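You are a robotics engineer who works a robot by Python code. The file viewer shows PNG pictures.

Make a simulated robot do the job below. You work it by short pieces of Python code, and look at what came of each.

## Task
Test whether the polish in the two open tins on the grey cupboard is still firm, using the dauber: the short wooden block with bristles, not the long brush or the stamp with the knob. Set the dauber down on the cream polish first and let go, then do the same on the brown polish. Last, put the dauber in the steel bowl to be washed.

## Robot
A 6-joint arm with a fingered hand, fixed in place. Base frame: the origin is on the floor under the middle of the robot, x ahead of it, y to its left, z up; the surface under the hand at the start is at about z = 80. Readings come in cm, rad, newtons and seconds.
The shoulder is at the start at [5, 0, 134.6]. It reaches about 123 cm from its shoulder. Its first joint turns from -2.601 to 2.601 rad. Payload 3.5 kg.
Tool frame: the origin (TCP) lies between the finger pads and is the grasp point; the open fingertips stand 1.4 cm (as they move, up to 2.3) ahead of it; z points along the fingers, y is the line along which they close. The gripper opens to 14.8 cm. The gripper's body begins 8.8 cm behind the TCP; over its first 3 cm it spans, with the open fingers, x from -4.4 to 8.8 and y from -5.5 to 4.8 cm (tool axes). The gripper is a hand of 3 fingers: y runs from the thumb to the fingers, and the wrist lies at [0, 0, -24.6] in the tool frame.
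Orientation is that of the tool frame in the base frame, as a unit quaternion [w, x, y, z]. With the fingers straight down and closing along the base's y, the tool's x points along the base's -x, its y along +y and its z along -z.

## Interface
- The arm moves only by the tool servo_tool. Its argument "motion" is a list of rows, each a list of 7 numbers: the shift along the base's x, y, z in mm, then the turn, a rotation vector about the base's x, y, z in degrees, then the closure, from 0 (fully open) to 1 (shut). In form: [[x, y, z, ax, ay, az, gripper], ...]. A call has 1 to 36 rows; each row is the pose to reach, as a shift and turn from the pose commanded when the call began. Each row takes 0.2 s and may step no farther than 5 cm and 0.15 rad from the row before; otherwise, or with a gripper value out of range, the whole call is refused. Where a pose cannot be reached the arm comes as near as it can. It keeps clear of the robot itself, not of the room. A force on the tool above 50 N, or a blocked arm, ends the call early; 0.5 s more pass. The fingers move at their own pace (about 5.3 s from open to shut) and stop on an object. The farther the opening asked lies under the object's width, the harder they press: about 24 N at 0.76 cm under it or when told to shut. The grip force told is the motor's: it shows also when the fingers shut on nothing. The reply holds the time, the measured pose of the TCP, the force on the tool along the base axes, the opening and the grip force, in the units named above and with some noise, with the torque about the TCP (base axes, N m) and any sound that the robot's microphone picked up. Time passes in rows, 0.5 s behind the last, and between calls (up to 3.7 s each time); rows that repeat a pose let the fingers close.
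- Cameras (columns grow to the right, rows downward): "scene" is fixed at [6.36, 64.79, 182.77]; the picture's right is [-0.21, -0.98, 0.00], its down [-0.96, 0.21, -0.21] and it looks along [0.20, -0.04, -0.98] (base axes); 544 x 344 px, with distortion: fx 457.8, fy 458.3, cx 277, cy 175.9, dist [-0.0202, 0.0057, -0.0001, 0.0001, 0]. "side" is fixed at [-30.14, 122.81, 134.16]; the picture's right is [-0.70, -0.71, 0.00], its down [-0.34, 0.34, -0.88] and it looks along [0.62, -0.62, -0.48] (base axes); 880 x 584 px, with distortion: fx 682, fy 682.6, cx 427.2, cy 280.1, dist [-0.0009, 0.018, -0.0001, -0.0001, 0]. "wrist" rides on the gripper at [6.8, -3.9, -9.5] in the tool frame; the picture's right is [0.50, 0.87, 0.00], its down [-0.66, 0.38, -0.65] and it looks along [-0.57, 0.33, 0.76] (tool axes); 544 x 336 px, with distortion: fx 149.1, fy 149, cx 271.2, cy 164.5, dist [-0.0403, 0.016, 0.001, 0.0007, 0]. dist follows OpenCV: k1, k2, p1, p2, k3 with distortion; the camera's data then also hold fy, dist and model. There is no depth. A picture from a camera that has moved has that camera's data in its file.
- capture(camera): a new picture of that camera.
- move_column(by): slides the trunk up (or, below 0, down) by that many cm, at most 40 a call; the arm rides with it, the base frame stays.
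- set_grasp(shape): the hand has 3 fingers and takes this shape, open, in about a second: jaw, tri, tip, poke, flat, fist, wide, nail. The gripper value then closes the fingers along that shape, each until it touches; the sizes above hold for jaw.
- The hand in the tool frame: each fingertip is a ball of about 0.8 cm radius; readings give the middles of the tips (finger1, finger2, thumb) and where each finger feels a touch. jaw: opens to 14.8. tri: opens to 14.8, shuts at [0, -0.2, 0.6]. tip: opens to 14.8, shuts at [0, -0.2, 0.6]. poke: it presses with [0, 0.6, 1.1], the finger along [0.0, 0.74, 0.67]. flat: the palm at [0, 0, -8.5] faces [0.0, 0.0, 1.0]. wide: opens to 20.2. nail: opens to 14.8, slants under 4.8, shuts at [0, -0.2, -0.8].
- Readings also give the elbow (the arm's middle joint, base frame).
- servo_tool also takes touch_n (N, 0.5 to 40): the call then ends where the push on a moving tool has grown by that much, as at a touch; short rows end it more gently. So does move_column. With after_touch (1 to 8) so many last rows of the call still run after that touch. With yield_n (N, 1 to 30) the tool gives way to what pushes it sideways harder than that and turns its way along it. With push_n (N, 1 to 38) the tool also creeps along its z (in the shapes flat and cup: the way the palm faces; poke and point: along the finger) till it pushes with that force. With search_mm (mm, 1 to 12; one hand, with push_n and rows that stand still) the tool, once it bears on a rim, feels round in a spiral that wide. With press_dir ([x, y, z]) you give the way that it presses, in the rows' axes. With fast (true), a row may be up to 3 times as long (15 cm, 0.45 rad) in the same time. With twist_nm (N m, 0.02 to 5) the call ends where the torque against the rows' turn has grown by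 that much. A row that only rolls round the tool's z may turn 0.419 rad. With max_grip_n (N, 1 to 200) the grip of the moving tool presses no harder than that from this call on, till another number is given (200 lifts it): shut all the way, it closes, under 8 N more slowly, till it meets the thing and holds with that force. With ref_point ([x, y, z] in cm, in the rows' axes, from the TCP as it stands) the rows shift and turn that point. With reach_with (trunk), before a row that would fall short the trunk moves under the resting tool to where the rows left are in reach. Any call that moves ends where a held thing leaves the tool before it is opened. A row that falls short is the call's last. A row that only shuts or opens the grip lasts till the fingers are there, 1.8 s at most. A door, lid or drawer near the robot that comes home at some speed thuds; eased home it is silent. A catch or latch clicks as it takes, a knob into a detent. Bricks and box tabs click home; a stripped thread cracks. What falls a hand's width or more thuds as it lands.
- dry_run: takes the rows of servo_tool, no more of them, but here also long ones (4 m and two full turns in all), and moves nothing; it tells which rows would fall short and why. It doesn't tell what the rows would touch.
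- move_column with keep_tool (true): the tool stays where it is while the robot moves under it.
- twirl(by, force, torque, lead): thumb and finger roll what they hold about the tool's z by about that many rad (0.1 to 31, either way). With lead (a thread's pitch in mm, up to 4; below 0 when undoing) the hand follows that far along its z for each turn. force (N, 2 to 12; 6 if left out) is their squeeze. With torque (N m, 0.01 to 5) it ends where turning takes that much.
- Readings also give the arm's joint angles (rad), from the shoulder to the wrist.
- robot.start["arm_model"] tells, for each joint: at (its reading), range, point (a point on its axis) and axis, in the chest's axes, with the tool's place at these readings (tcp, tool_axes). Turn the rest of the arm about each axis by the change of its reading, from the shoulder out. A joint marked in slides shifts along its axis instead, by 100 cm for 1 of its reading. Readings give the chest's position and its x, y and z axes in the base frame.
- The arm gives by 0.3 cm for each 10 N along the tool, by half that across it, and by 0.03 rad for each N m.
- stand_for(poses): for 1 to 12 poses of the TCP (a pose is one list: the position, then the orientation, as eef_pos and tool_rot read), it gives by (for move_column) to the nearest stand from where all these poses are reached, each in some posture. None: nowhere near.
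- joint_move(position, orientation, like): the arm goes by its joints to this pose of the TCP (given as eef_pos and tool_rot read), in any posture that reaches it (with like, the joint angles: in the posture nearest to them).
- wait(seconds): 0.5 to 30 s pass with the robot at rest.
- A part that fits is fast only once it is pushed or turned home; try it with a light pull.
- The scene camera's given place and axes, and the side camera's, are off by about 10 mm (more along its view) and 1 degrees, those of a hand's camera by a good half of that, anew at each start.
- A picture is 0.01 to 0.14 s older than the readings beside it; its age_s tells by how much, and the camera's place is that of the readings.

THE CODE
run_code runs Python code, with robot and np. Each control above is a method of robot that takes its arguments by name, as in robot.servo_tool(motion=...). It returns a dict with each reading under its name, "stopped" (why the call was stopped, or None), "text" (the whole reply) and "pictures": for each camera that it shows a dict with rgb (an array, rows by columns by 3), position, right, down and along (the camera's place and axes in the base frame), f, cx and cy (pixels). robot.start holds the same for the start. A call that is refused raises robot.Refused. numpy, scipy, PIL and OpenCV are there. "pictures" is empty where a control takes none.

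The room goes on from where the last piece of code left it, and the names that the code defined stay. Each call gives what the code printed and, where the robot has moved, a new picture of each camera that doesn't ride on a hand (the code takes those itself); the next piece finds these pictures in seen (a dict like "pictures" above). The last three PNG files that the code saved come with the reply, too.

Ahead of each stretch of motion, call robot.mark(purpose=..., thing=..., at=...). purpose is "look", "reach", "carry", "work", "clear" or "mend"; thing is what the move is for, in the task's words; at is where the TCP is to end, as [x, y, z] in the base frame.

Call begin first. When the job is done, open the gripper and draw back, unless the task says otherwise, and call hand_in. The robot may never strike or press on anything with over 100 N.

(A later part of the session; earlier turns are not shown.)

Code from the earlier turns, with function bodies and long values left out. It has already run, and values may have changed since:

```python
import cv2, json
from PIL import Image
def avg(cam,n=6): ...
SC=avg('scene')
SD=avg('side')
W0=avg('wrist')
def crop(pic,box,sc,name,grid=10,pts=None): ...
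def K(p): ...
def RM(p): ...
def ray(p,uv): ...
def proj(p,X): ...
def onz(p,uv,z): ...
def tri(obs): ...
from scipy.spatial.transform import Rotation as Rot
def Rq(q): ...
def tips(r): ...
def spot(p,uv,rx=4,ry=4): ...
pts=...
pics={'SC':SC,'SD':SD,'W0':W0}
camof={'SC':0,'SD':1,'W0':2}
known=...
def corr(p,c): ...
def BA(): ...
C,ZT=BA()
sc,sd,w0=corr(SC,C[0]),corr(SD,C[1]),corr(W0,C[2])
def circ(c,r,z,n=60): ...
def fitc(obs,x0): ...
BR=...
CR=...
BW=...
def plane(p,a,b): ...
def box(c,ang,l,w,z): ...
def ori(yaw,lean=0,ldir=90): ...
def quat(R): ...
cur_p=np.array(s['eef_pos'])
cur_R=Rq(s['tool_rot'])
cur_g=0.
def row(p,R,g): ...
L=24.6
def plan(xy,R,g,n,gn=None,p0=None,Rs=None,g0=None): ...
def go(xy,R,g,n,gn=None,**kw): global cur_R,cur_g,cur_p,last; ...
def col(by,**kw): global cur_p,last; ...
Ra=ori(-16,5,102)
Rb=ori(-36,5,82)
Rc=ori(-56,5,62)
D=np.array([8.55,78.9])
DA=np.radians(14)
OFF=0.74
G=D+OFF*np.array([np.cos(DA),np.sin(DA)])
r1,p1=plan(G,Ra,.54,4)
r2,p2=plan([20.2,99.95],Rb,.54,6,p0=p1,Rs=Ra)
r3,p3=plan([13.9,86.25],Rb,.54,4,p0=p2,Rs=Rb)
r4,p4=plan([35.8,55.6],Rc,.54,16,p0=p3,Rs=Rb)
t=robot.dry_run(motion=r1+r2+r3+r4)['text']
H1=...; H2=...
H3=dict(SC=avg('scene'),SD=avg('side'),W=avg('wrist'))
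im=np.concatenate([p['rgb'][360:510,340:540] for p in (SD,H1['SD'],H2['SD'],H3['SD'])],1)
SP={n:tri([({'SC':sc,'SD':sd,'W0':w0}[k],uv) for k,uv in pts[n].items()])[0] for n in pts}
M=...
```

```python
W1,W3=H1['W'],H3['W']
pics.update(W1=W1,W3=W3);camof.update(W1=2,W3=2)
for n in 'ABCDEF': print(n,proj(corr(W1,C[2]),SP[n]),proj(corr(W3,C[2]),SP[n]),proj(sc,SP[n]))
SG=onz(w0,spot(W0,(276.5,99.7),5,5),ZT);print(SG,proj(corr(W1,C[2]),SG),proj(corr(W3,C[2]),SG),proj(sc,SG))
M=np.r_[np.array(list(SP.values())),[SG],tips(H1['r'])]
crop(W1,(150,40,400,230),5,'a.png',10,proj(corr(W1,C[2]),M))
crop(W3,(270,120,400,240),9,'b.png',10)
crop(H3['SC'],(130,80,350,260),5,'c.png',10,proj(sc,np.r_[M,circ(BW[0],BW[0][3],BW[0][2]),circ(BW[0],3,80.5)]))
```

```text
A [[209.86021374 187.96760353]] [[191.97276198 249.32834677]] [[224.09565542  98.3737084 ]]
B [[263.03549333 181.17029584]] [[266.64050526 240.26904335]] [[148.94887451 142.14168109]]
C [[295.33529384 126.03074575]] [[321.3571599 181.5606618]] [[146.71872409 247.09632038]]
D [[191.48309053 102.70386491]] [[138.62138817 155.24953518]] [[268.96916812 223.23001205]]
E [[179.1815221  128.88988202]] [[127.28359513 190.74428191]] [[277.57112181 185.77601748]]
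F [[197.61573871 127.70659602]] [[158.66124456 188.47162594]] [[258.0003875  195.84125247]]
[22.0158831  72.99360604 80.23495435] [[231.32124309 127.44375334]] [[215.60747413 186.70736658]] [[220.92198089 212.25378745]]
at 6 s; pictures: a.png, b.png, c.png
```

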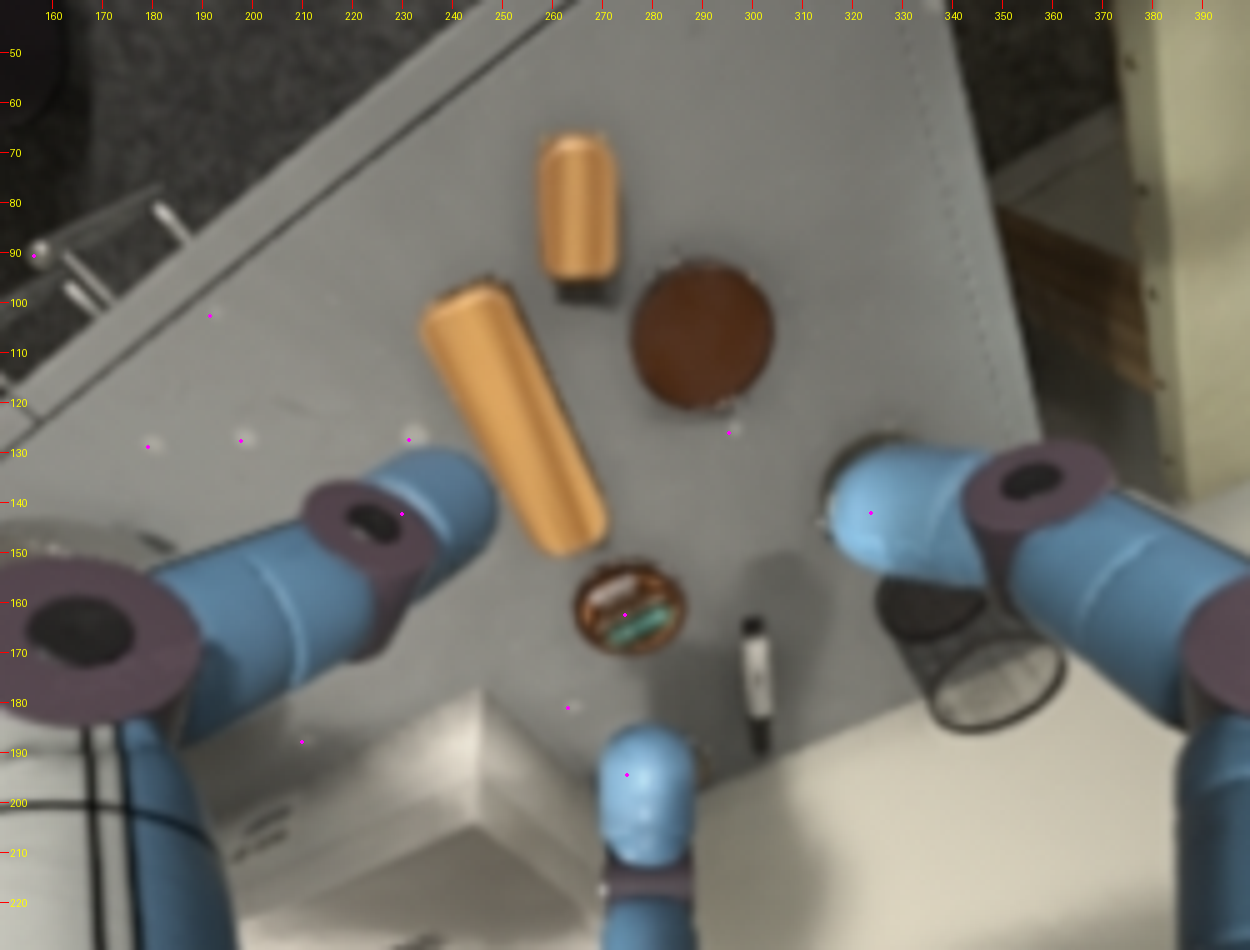

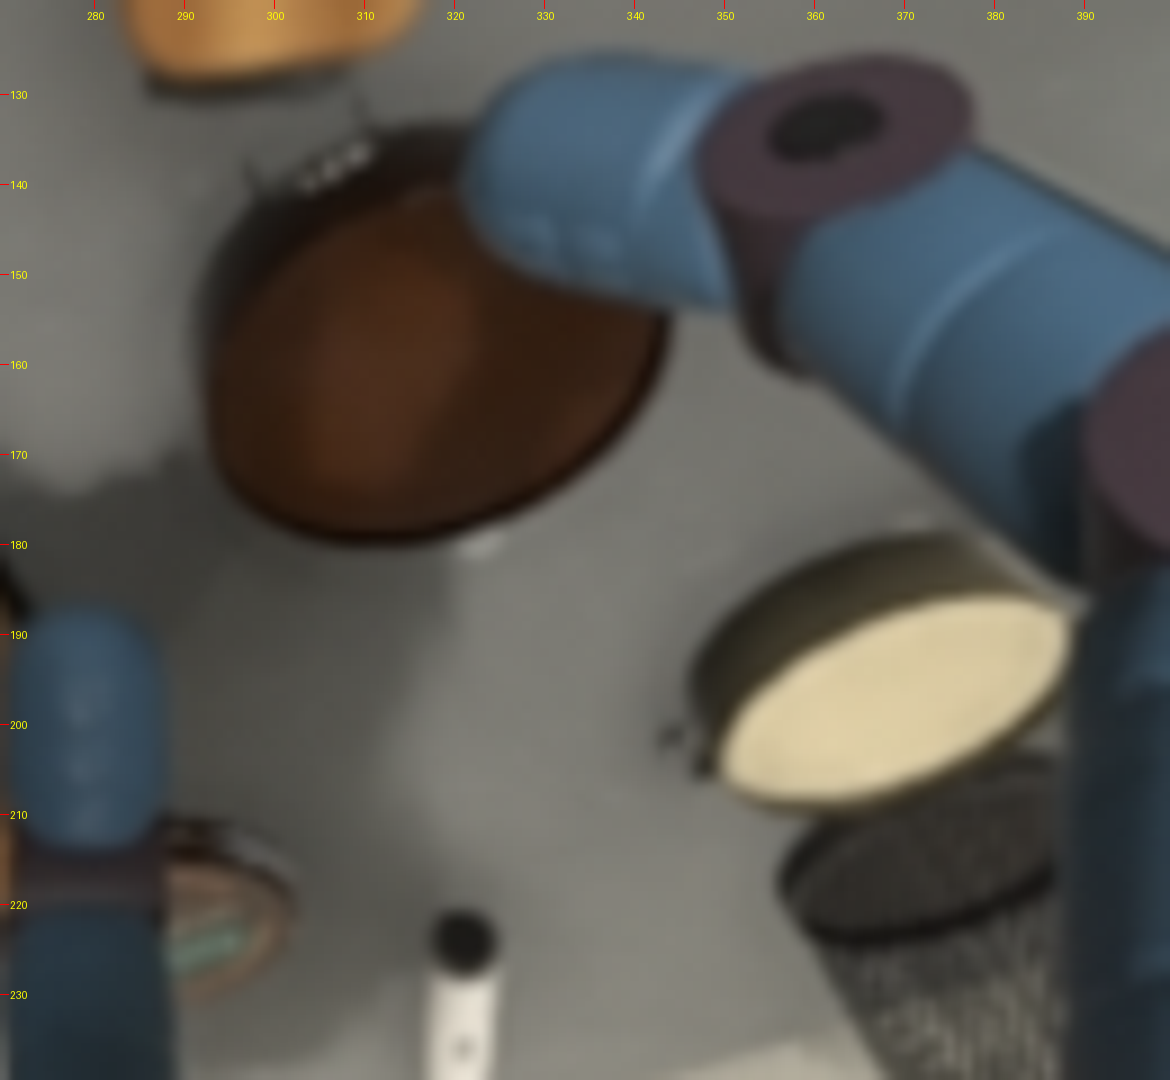

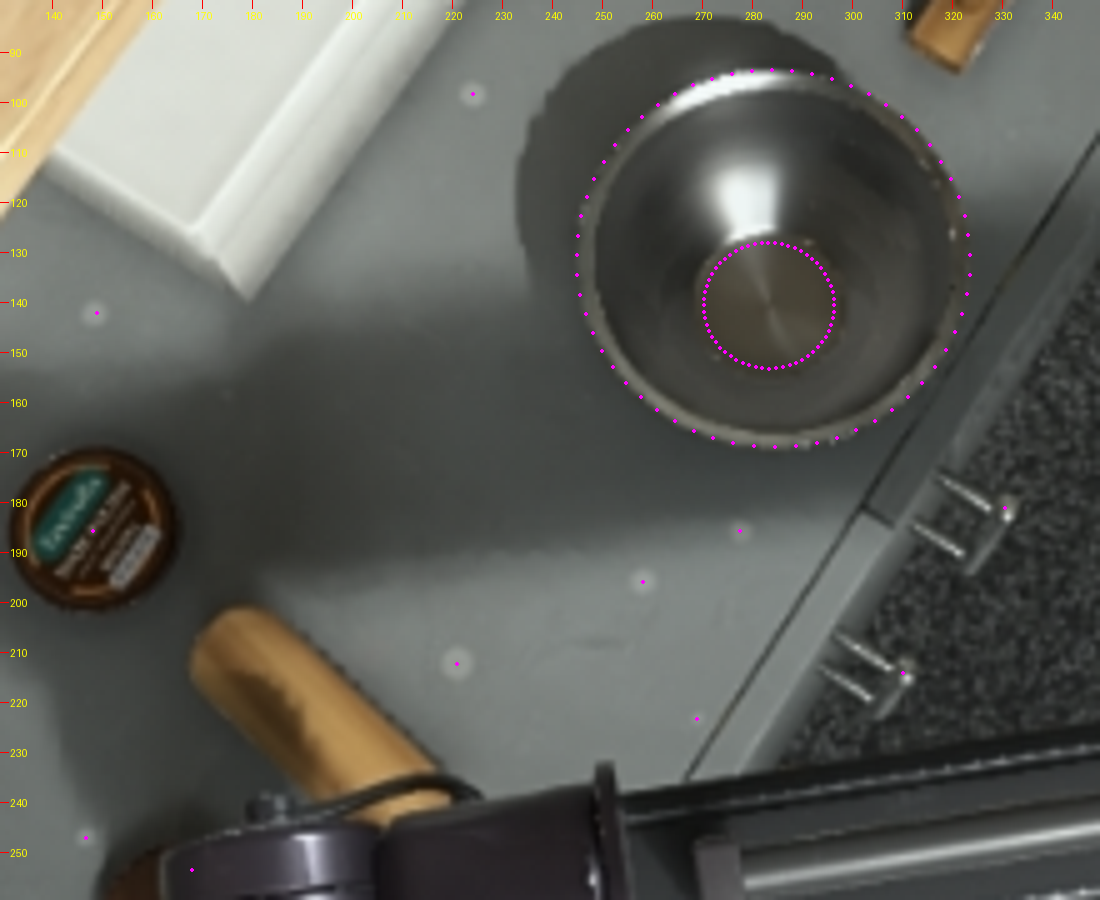

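```python
pts['A']['W1']=(210.7,187.7)
pts['B']['W1']=spot(W1,(264,180.7),3,3)
pts['C']['W1']=spot(W1,(296.3,125.4),3,2);pts['C']['W3']=(322.8,179.2)
pts['D']['W1']=spot(W1,(192.4,102),3,3);pts['D']['W3']=(139.6,152.8)
pts['E']['W1']=spot(W1,(180,128.4));pts['E']['SC']=spot(H3['SC'],(277.5,185.8),3,3)
pts['F']['W1']=spot(W1,(198.5,127));pts['F']['SC']=spot(H3['SC'],(258,195.8))
pts['G']={'W0':spot(W0,(276.5,99.7),5,5),'W1':(232.2,126.7),'W3':spot(W3,(217,185),6,4),'SC':spot(H3['SC'],(221,212.2),5,5)}
pts['lid']['W1']=(275.4,161.7);pts['h1']['W1']=(157.4,90);pts['h2']['SC']=(330.8,181.2)
T1=tips(H1['r']);T3=tips(H2['r'])
known=known[:7]+[('SD',T3[0],(461.2,417.8),1.),('SD',T3[1],(426,381.5),1.),('SD',T3[2],(493,384.3),1.),
('SD',T1[0],(467,224.5),1.2),('SD',T1[1],(429.3,202.5),1.2),('SD',T1[2],(499,205.5),1.2),
('W3',T3[0],(333.5,138),2),('W3',T3[1],(279,195),1.5),('W3',T3[2],(230,137),2)]
C,ZT=BA()
sc,sd,w0,w1,w3=corr(SC,C[0]),corr(SD,C[1]),corr(W0,C[2]),corr(W1,C[2]),corr(W3,C[2])
BR=fitc([(sd,[(390,430),(421.3,451),(355.7,455),(387,476.7),(410,470)]),(sc,[(183.5,264),(165.5,281.8),(149.2,265.5),(166.5,247.3)]),(w3,[(292.3,165),(311,180.3),(344,155),(335,171.3),(318,139.8)]),(w1,[(275.3,107.5),(304.3,105.5),(289,121.8),(290.5,91.5)])],[13,86,82,3.7]);print('brown',BR)
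CR=fitc([(sd,[(255,463.3),(283.3,484),(211.5,496),(239,516),(230,469.8),(269,507.5)]),(sc,[(81.5,250.5),(97.5,267),(115.5,248),(99.5,231.8)]),(w3,[(348.7,203.5),(360,210),(379,185.2)])],[19,100,82,3.7]);print('cream',CR)
BW=fitc([(sd,[(383.5,253),(493.7,254),(438,229),(438,278.5)]),(sc,[(284,93),(323.2,131),(245.3,130),(284,169.3)]),(w0,[(138.5,106),(166,82.5),(219,129),(196,154.5)])],[35,56,87,8]);print('bowl',BW)
print('old',tri([(sc,(203.3,278.3)),(sd,(465.5,428)),(w0,(339.3,59)),(w1,(265,81.5))]))
print('new',tri([(sd,(475.5,446)),(w3,(300.7,98.5))]))
print([onz(w3,uv,83.4).round(2) for uv in [(281.7,85),(283,120),(320.3,80),(317,118),(301,64),(300,127.3)]])
for n,uv in dict(a=(451.5,472),b=(490.5,485.3),c=(500,470)).items(): print('bristle',n,onz(sd,uv,ZT).round(2))
D=tri([(sd,(475.5,446)),(w3,(300.7,98.5))])[0];DA=np.radians(17.5)
M=np.r_[box(D,DA,5.3,3.1,D[2]-.2),box(D,DA,4.6,2.7,ZT),circ(BR[0],BR[0][3],BR[0][2]),circ(CR[0],CR[0][3],CR[0][2]),T3]
crop(W3,(200,40,400,220),6,'a.png',20,proj(w3,M))
crop(H3['SD'],(400,350,540,500),7,'b.png',10,proj(sd,np.r_[M,box(D,DA,5.3,3.1,ZT+2)]))
```

```text
cost 41.759568468335246 160 max 2.7307622637839586 table 79.72523935979741 0.08897177705120766
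[[-0.262 -0.468  0.208 -0.001 -0.015  0.005]
 [ 0.079 -0.098 -0.93  -0.002  0.005 -0.002]
 [-0.705 -0.228  0.794 -0.015  0.004  0.008]]
A [48.74 67.19 79.72] [0.16 0.11 0.09]
B [41.71 86.32 79.72] [0.13 0.09 0.09]
C [17.89 90.46 79.74] [0.08 0.07 0.09]
D [17.47 62.8  79.72] [0.09 0.09 0.09]
E [25.37 59.16 79.73] [0.11 0.1  0.09]
F [24.08 63.98 79.72] [0.1  0.09 0.09]
y1 [66.01 33.97 79.73] [0.31 0.24 0.09]
y2 [58.8  41.06 79.73] [0.28 0.23 0.09]
y3 [61.62 29.61 79.73] [0.32 0.25 0.09]
knob [48.12 43.08 86.12] [0.28 0.24 0.25]
lid [31.34 87.78 80.7 ] [0.16 0.11 0.18]
h1 [18.07 52.77 75.06] [0.16 0.17 0.23]
h2 [24.83 46.14 75.02] [0.19 0.2  0.26]
G [22.19 72.92 79.72] [0.11 0.07 0.13]
[-1.2 -0.2  1.7  0.4 -0.1  0.6 -0.1 -0.6  0.9  0.1  1.6  0.   0.9  0.6
  1.4 -1.4  2.7  0.  -0.2  0.4 -0.5 -0.1  0.2 -0.5 -0.6  0.3 -1.5 -0.4
 -0.8 -0.9  0.2 -0.1]
brown (array([13.02, 86.45, 81.73,  3.66]), np.float64(0.22))
cream (array([ 19.38, 100.34,  81.71,   3.7 ]), np.float64(0.1))
bowl (array([35.62, 55.61, 87.69,  8.53]), np.float64(0.13))
old (array([ 8.47, 78.87, 83.33]), [array([0.2, 0.6]), array([-0.1,  0.3]), array([0.1, 0.5]), array([-0.5,  0.5])])
new (array([ 5.38, 80.44, 83.62]), [array([1.3, 0.7]), array([0.2, 2. ])])
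[array([ 4.61, 78.43, 83.4 ]), array([ 7.58, 79.47, 83.4 ]), array([ 3.46, 81.52, 83.4 ]), array([ 6.63, 82.72, 83.4 ]), array([ 2.79, 79.48, 83.4 ]), array([ 7.95, 81.41, 83.4 ])]
bristle a [ 7.43 82.17 79.73]
bristle b [ 3.09 80.61 79.73]
bristle c [ 3.84 78.12 79.73]
at 6 s; pictures: a.png, b.png
```

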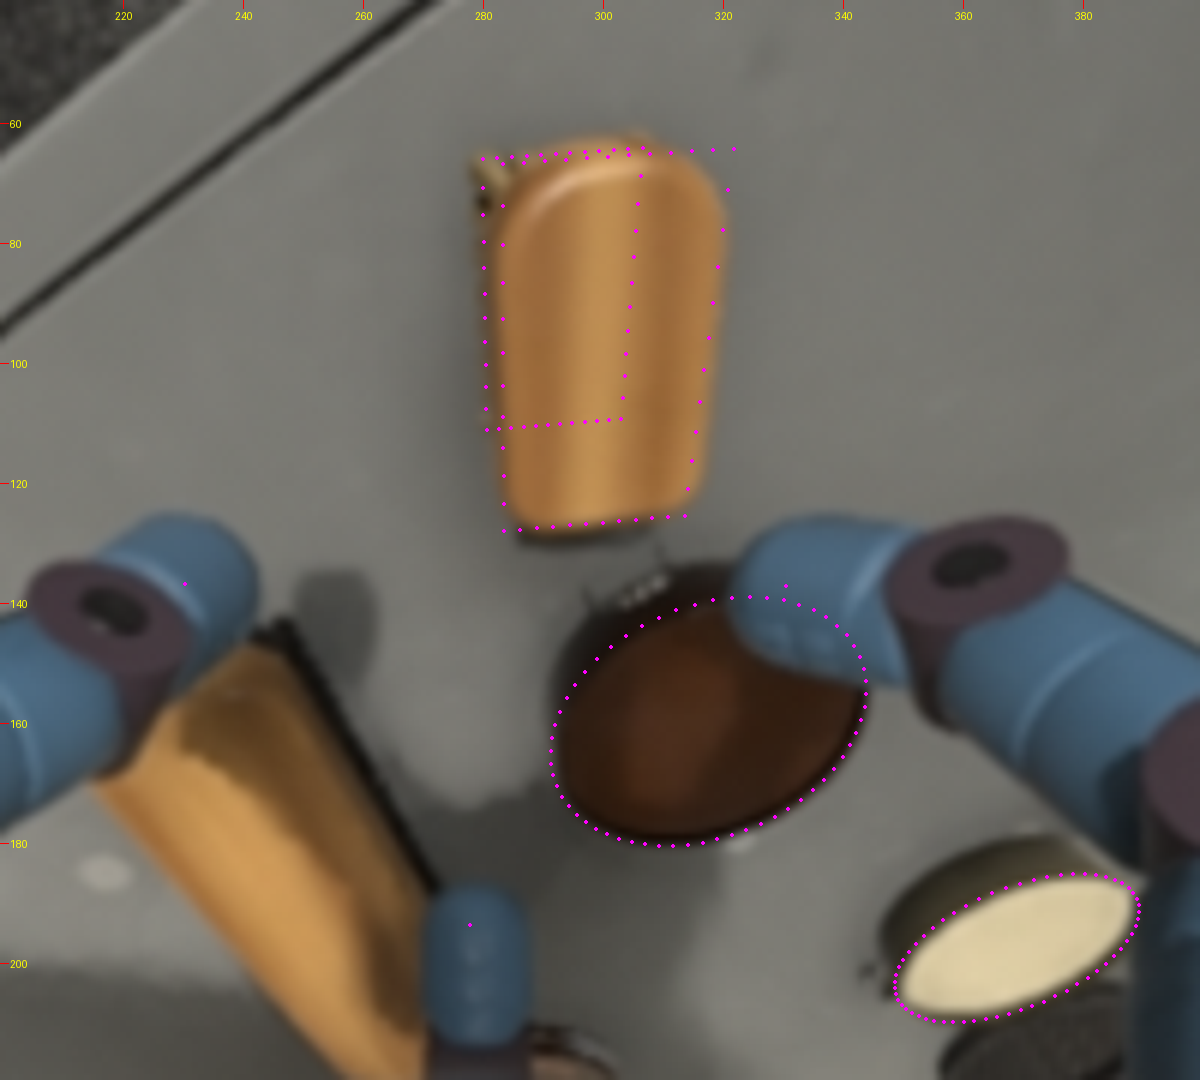

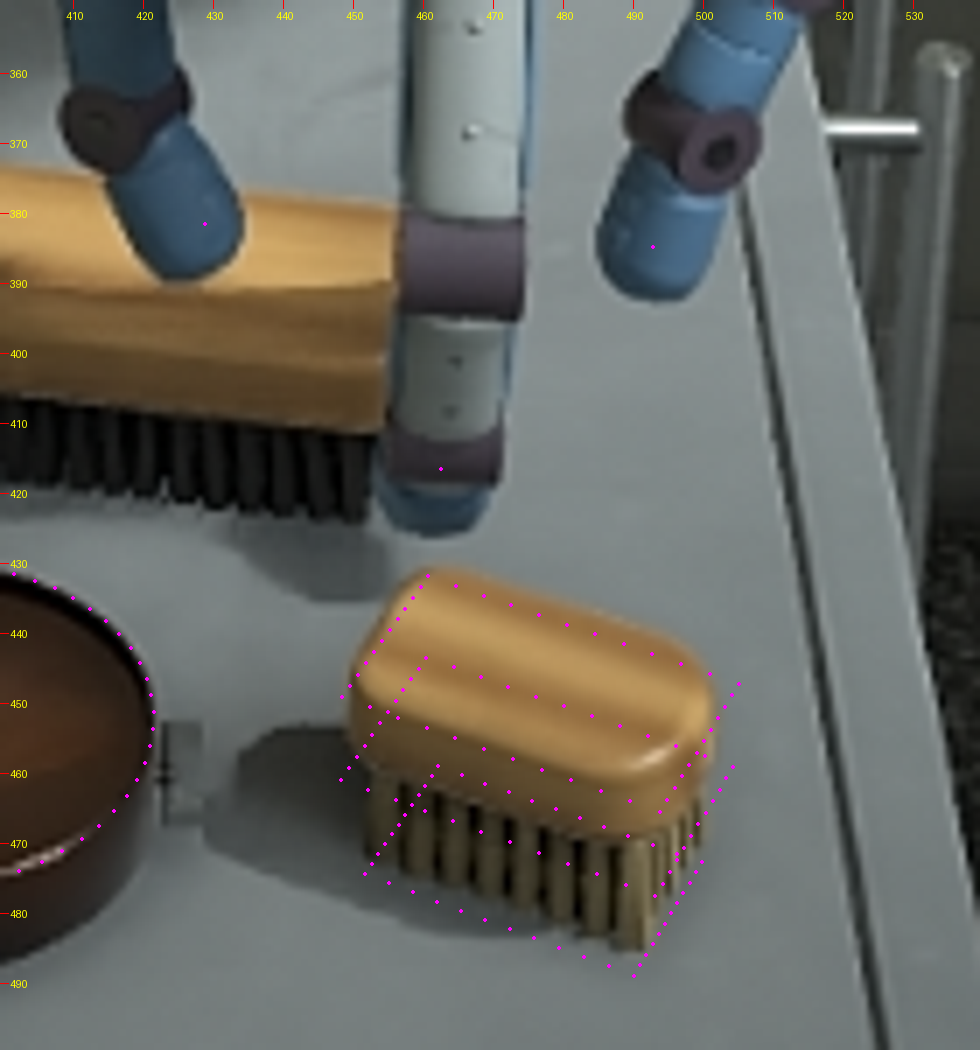

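```python
D=np.array([5.5,80.38]);DA=np.radians(19)
G=D+OFF*np.array([np.cos(DA),np.sin(DA)])+[0.02,-0.05]
Ra=ori(-11,5,107)
robot.mark(purpose='reach',thing='dauber',at=[float(G[0]),float(G[1]),83.2])
go(G,Ra,.54,5)
W4=avg('wrist',3);S4=avg('side',3)
chg=np.abs(S4['rgb'][462:490,448:505].astype(float).mean(2)/S4['rgb'][500:520,448:505].mean()-H3['SD']['rgb'][462:490,448:505].mean(2)/H3['SD']['rgb'][500:520,448:505].mean()).mean();print('chg',chg)
if chg<0.09 and np.linalg.norm(np.array(last['eef_pos'][:2])-G)<.3:
    col(83.2-last['eef_pos'][2],touch_n=5)
W5=avg('wrist',3);S5=avg('side',3)
M=np.r_[box(D,DA,5.3,3.1,83.3),tips(last)]
crop(W5,(180,60,400,240),5,'a.png',20,proj(corr(W5,C[2]),M))
crop(S5,(400,370,550,510),7,'b.png',10,proj(sd,M))
```

```text
time_s: 7.9
eef_pos: [6.18, 80.52, 88.52]
tool_rot: [-0.016, 0.097, 0.994, 0.04]
force: [0.8, -0.1, 0.1]
torque: [0.0, -0.02, 0.0]
width: 6.76
grip_force: 0.0
shape: jaw
fingertips: [[3.6, 1.93, 0.63], [-3.59, 1.98, 0.58], [0.02, -4.25, 0.6]]
joint angles: [-1.548, 0.0, 0.155, 0.19, 0.028, -1.489, 0.171]
elbow: [6.63, 68.8, 113.06]
joints allow a turn about the tool's z of: [2.793, -3.142]
trunk travel left (down, up): [-64.5, 32.5]
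chest position: [-0.01, 0.01, 113.02]
chest axes: [[1.0, 0.0, 0.0001], [0.0, 1.0, -0.0002], [-0.0001, 0.0002, 1.0]]
chg 0.27096189570604784
at 8 s; pictures: scene, side, a.png, b.png
```

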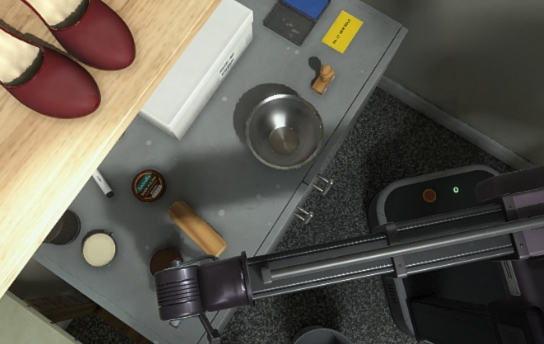

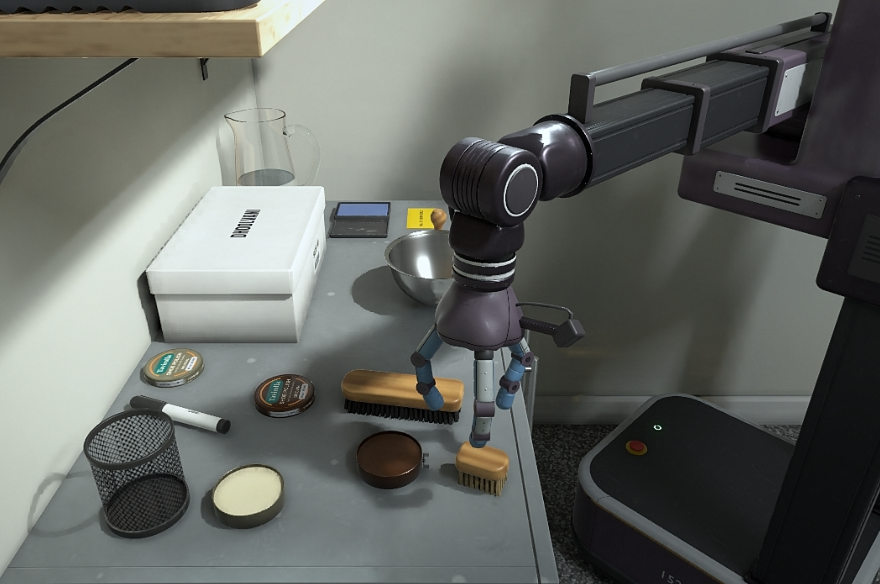

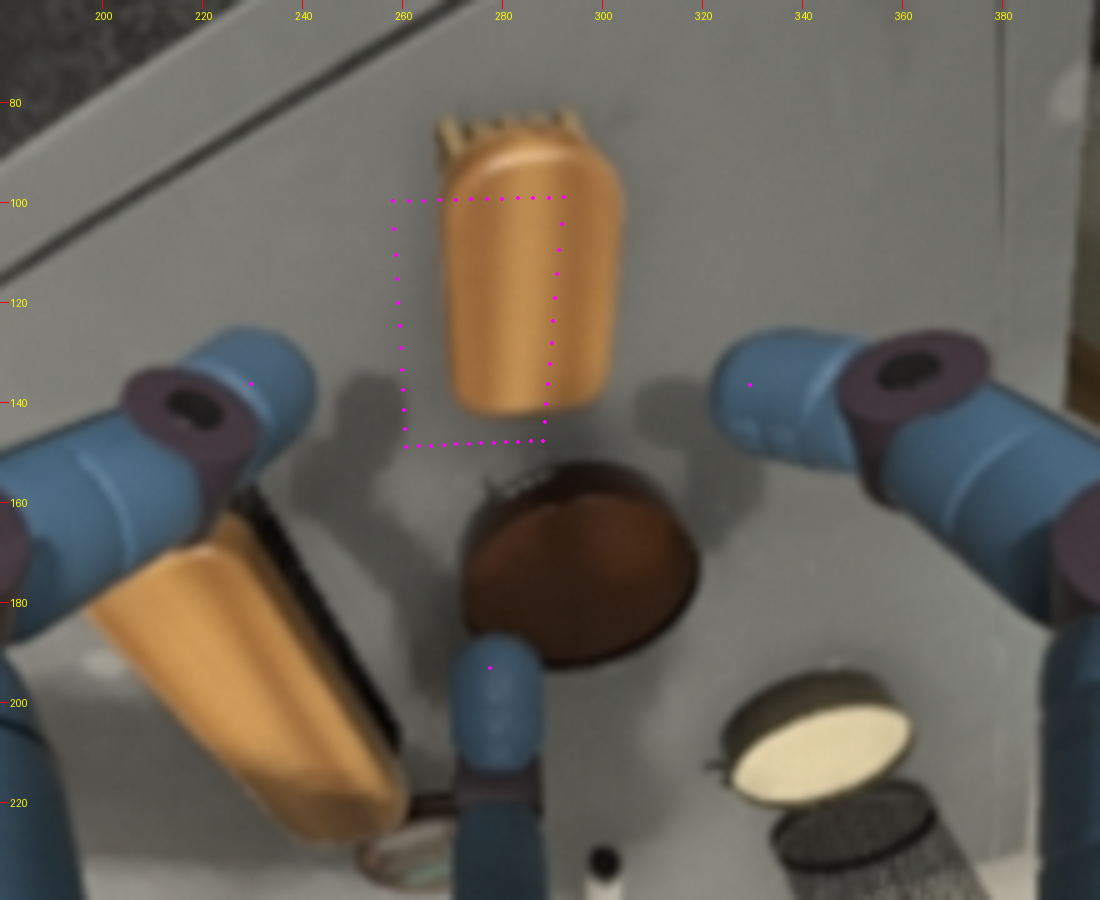

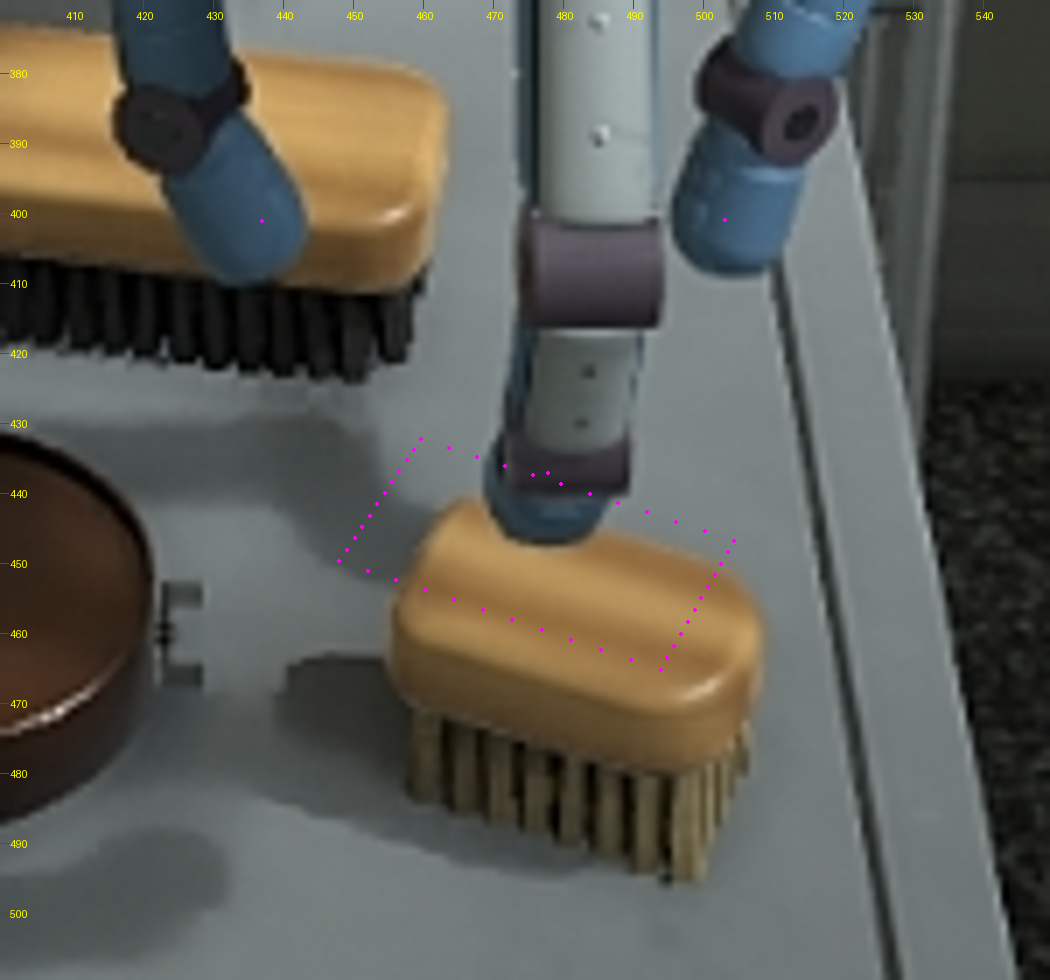

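```python
last=robot.wait(seconds=1.0);print(last['text'])
W6=avg('wrist',4);S6=avg('side',4)
def shift(a,b,bx,m=20):
    t=a['rgb'][bx[1]:bx[3],bx[0]:bx[2]];im=b['rgb'][bx[1]-m:bx[3]+m,bx[0]-m:bx[2]+m]
    r=cv2.matchTemplate(im,t,cv2.TM_CCOEFF_NORMED);_,v,_,l=cv2.minMaxLoc(r);return l[0]-m,l[1]-m,round(v,3)
print(shift(S5,S6,(452,450,512,498)),shift(W5,W6,(263,78,308,146)))
w6=corr(W6,C[2])
E=np.array([onz(w6,uv,83.25) for uv in [(268,102),(269.7,136),(304.3,100),(301.2,134),(286,86),(285,142)]]);print(E.round(2))
for n,uv in dict(a=(457.8,482.8),b=(498,496),c=(506.5,480)).items(): print('bristle',n,onz(sd,uv,ZT).round(2))
D=np.array([4.0,81.1]);DA=np.radians(20.5)
M=np.r_[box(D,DA,5.3,3.2,83.3),box(D,DA,4.6,2.7,ZT),tips(last)]
crop(W6,(180,60,400,240),5,'a.png',20,proj(w6,M))
crop(S6,(400,370,550,510),7,'b.png',10,proj(sd,M))
```

```text
time_s: 8.9
eef_pos: [6.2, 80.52, 88.52]
tool_rot: [-0.016, 0.097, 0.994, 0.04]
force: [0.1, 0.0, -0.1]
mean force: [0.2, -0.3, 0.26]
torque: [0.01, 0.01, 0.01]
width: 6.76
grip_force: 0.1
shape: jaw
fingertips: [[3.6, 1.93, 0.63], [-3.59, 1.98, 0.58], [0.02, -4.25, 0.6]]
joint angles: [-1.548, 0.0, 0.155, 0.19, 0.028, -1.489, 0.171]
elbow: [6.63, 68.8, 113.06]
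trunk travel left (down, up): [-64.5, 32.5]
chest position: [-0.01, 0.01, 113.02]
chest axes: [[1.0, 0.0, 0.0001], [0.0, 1.0, -0.0002], [-0.0001, 0.0002, 1.0]]
(0, 0, 1.0) (0, 0, 0.998)
[[ 3.45 78.98 83.25]
 [ 6.73 80.25 83.25]
 [ 2.26 82.12 83.25]
 [ 5.54 83.42 83.25]
 [ 1.69 80.04 83.25]
 [ 6.96 82.11 83.25]]
bristle a [ 5.84 82.85 79.73]
bristle b [ 1.53 81.2  79.73]
bristle c [ 2.37 78.78 79.73]
at 9 s; pictures: scene, side, a.png, b.png
```

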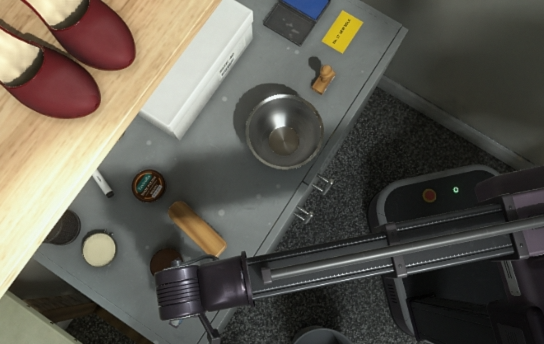

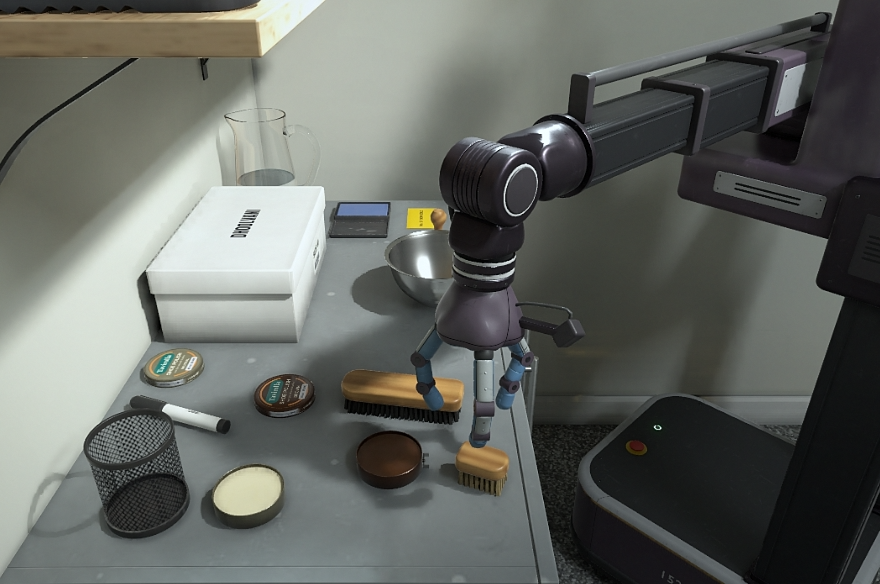

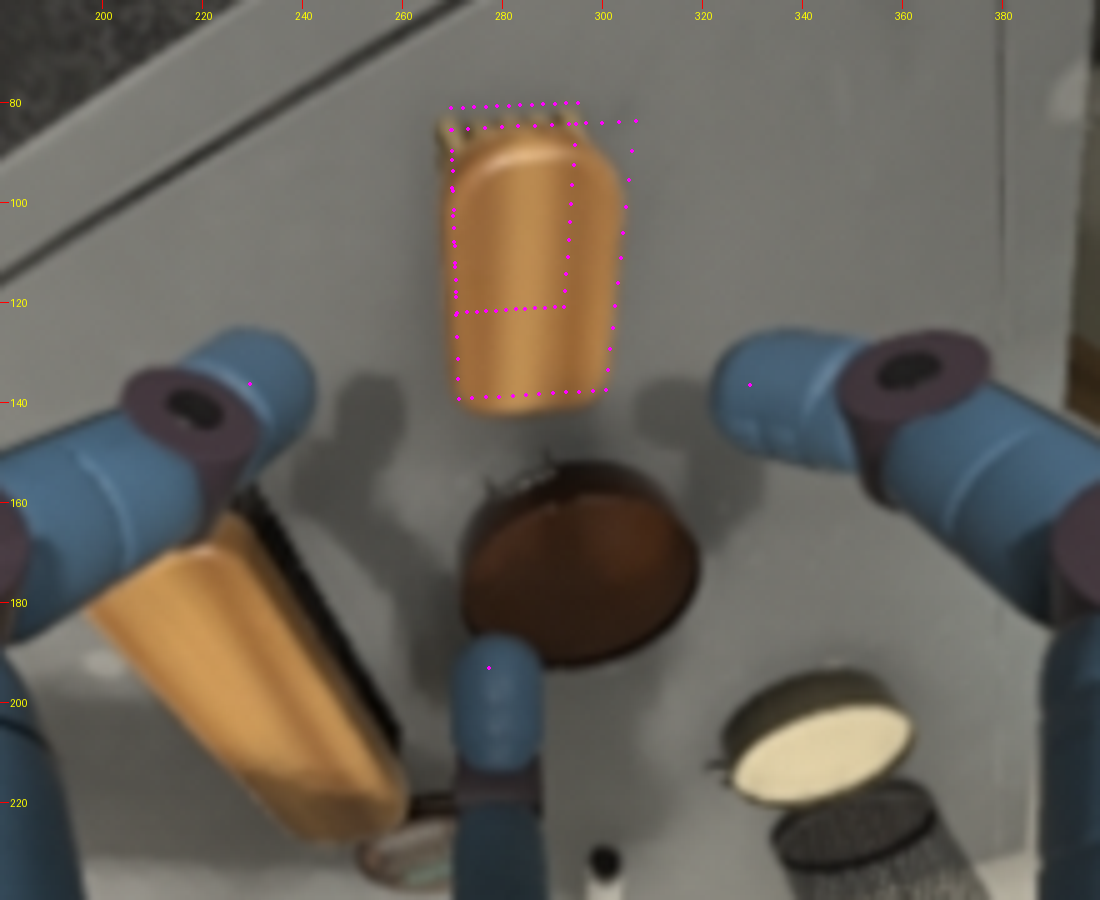

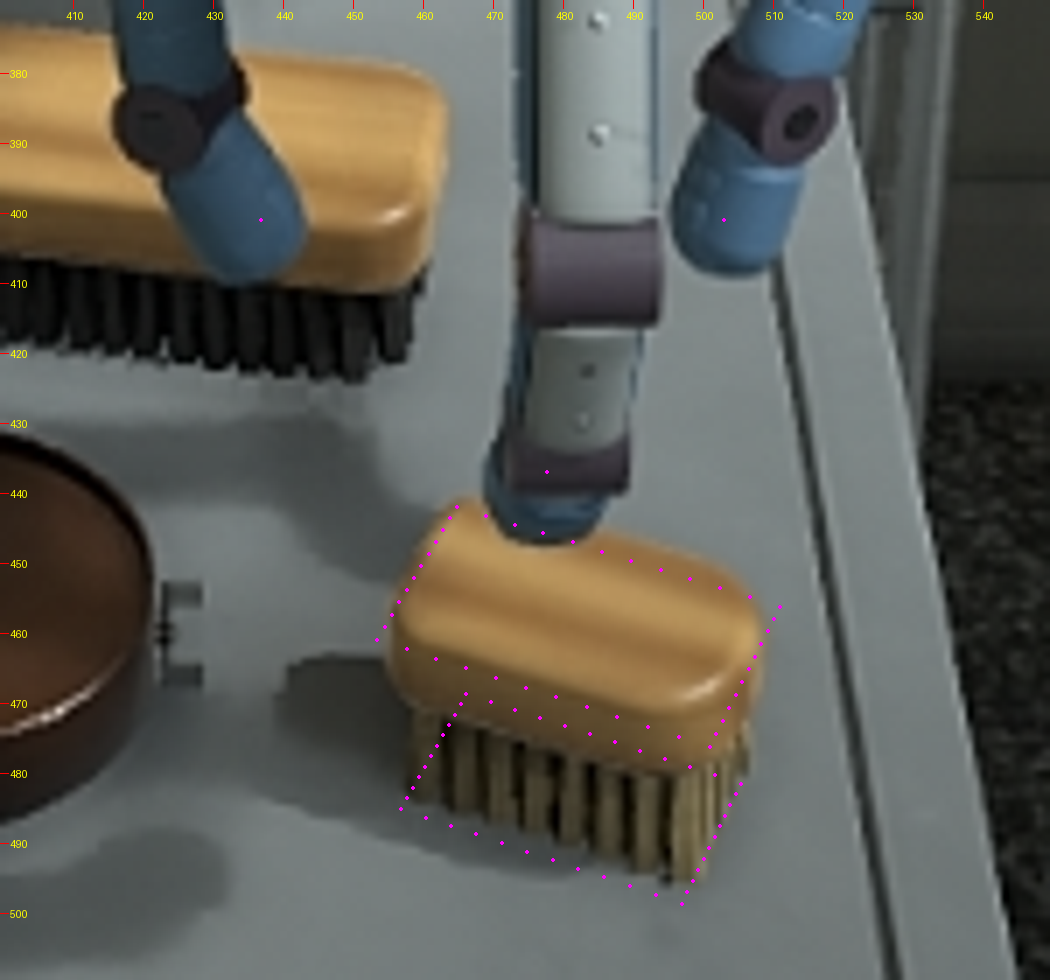

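```python
D=np.array([4.15,81.08]);DA=np.radians(21)
G=D+OFF*np.array([np.cos(DA),np.sin(DA)])+[0.02,-0.03]
Ra=ori(-9,5,109)
robot.mark(purpose='reach',thing='dauber',at=[float(G[0]),float(G[1]),83.3])
go(G,Ra,.54,3)
S4=avg('side',3);sh=shift(S6,S4,(452,462,512,498));print(sh)
if abs(sh[0])+abs(sh[1])<=1 and np.linalg.norm(np.array(last['eef_pos'][:2])-G)<.3:
    col(83.3-last['eef_pos'][2],touch_n=5)
W7=avg('wrist',3);S7=avg('side',3)
M=np.r_[box(D,DA,5.3,3.2,83.4),tips(last)]
crop(W7,(180,60,400,240),5,'a.png',20,proj(corr(W7,C[2]),M))
crop(S7,(400,370,550,510),7,'b.png',10,proj(sd,M))
```

```text
time_s: 9.9
eef_pos: [4.84, 81.17, 88.61]
tool_rot: [-0.016, 0.08, 0.996, 0.039]
force: [-0.7, -0.3, -0.4]
torque: [-0.03, -0.06, 0.0]
width: 6.76
grip_force: 0.1
shape: jaw
fingertips: [[3.6, 1.93, 0.63], [-3.59, 1.98, 0.58], [0.02, -4.25, 0.6]]
joint angles: [-1.564, 0.0, 0.159, 0.194, 0.028, -1.489, 0.152]
elbow: [5.4, 69.4, 112.94]
joints allow a turn about the tool's z of: [2.793, -3.142]
trunk travel left (down, up): [-64.5, 32.5]
chest position: [-0.01, 0.01, 113.02]
chest axes: [[1.0, 0.0, 0.0001], [0.0, 1.0, -0.0002], [-0.0001, 0.0002, 1.0]]
(0, 0, 0.999)
time_s: 13.7
eef_pos: [4.9, 81.29, 83.26]
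tool_rot: [-0.017, 0.08, 0.996, 0.04]
force: [0.3, 0.2, 0.3]
torque: [0.01, 0.0, 0.01]
width: 6.76
grip_force: 0.1
shape: jaw
fingertips: [[3.6, 1.93, 0.63], [-3.59, 1.98, 0.58], [0.02, -4.25, 0.6]]
joint angles: [-1.564, 0.0, 0.159, 0.194, 0.028, -1.489, 0.154]
elbow: [5.45, 69.43, 107.75]
trunk travel left (down, up): [-59.2, 37.8]
chest position: [0.05, -0.02, 107.78]
chest axes: [[1.0, 0.0, 0.0001], [0.0, 1.0, -0.0002], [-0.0001, 0.0002, 1.0]]
at 14 s; pictures: scene, side, a.png, b.png
```

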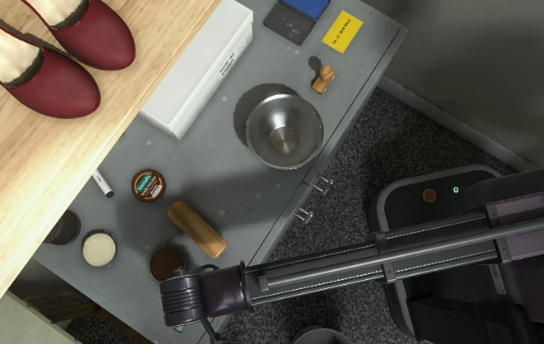

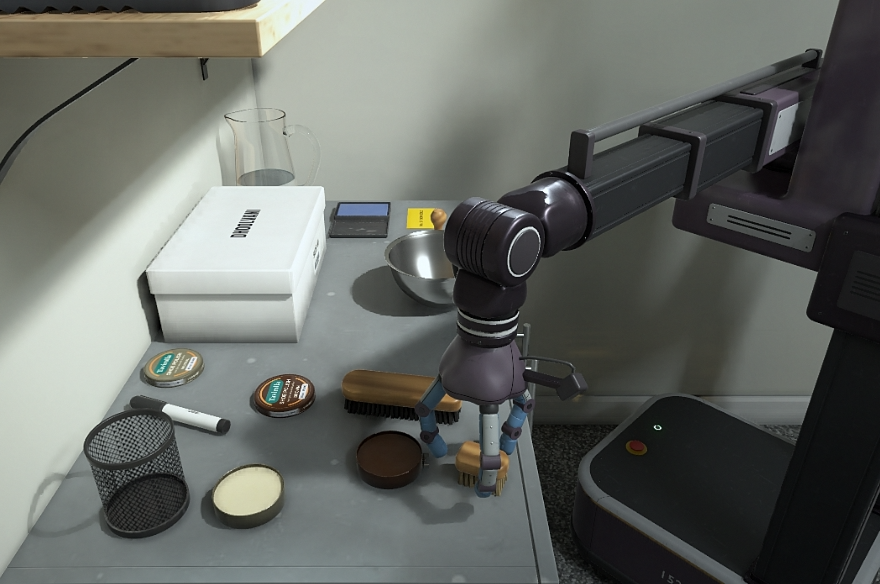

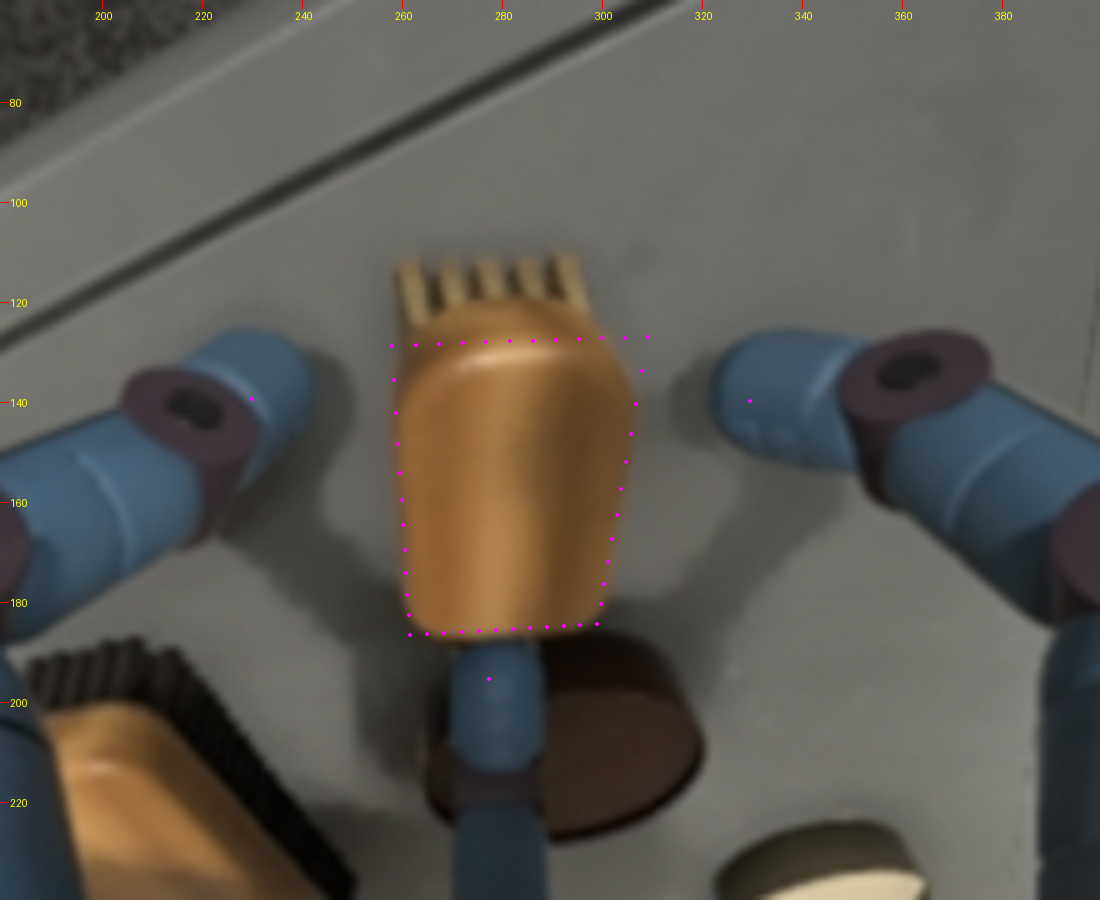

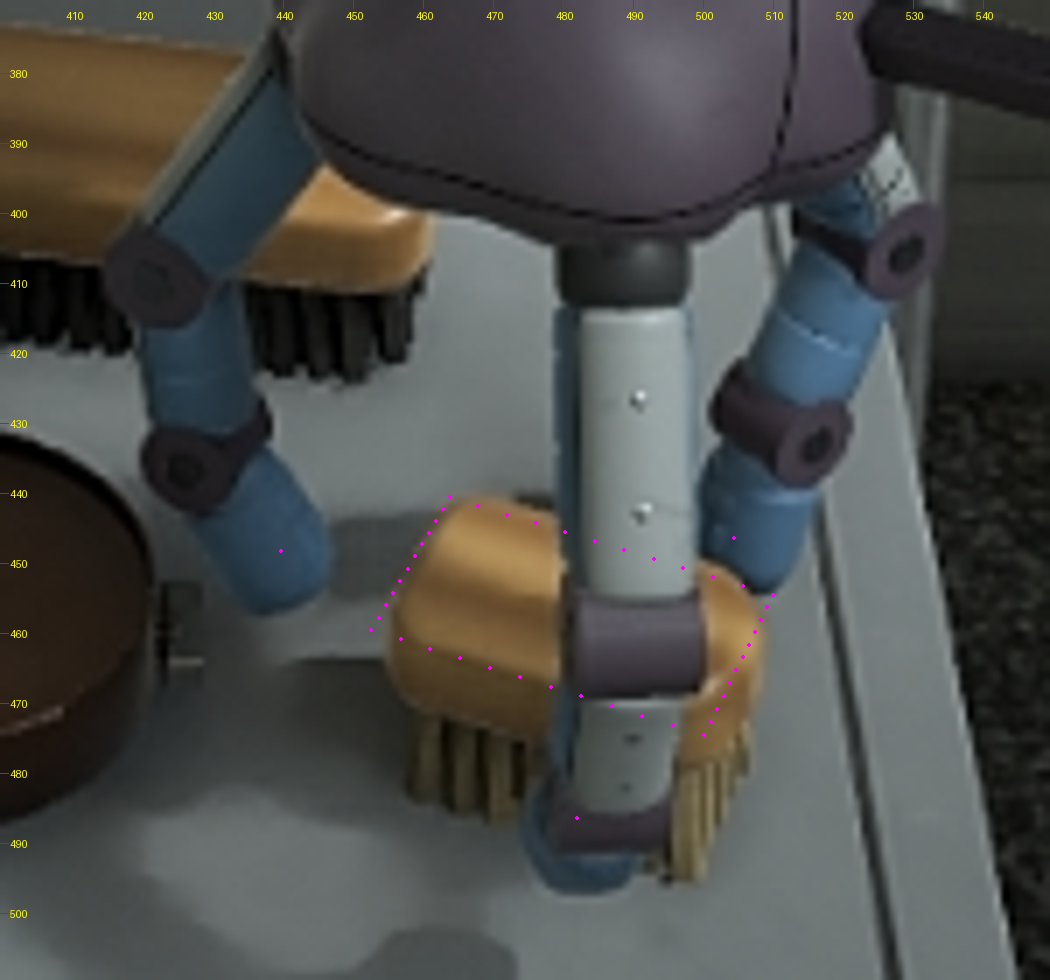

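```python
def grip(g,n=1,**kw):
    global cur_g,last
    last=robot.servo_tool(motion=[[0,0,0,0,0,0,g]]*n,**kw);cur_g=g;print(last['text']);return last
grip(.82,2,max_grip_n=10)
RG=last
W8=avg('wrist',3);S8=avg('side',3)
M=np.r_[box(D,DA,5.3,3.2,83.4),tips(last)]
crop(W8,(180,60,400,240),5,'a.png',20,proj(corr(W8,C[2]),M))
crop(S8,(400,370,550,510),7,'b.png',10,proj(sd,M))
```

```text
time_s: 15.2
eef_pos: [4.9, 81.32, 83.26]
tool_rot: [-0.017, 0.08, 0.996, 0.04]
force: [-0.2, 0.3, 0.8]
mean force: [-0.05, -0.02, 0.18]
torque: [0.03, 0.01, 0.02]
width: 3.94
grip_force: 10.2
shape: jaw
fingertips: [[2.21, 1.3, 0.56], [-2.1, 1.14, 0.44], [0.04, -2.66, 0.45]]
touch: [[1.96, 0.94, 0.53], [-1.66, 1.02, 0.51], [0.28, -2.16, 0.43]]
joint angles: [-1.564, 0.0, 0.159, 0.194, 0.028, -1.489, 0.152]
elbow: [5.16, 69.34, 107.78]
joints allow a turn about the tool's z of: [2.793, -3.142]
trunk travel left (down, up): [-59.2, 37.8]
chest position: [0.05, -0.02, 107.78]
chest axes: [[1.0, 0.0, 0.0001], [0.0, 1.0, -0.0002], [-0.0001, 0.0002, 1.0]]
at 15 s; pictures: scene, side, a.png, b.png
```

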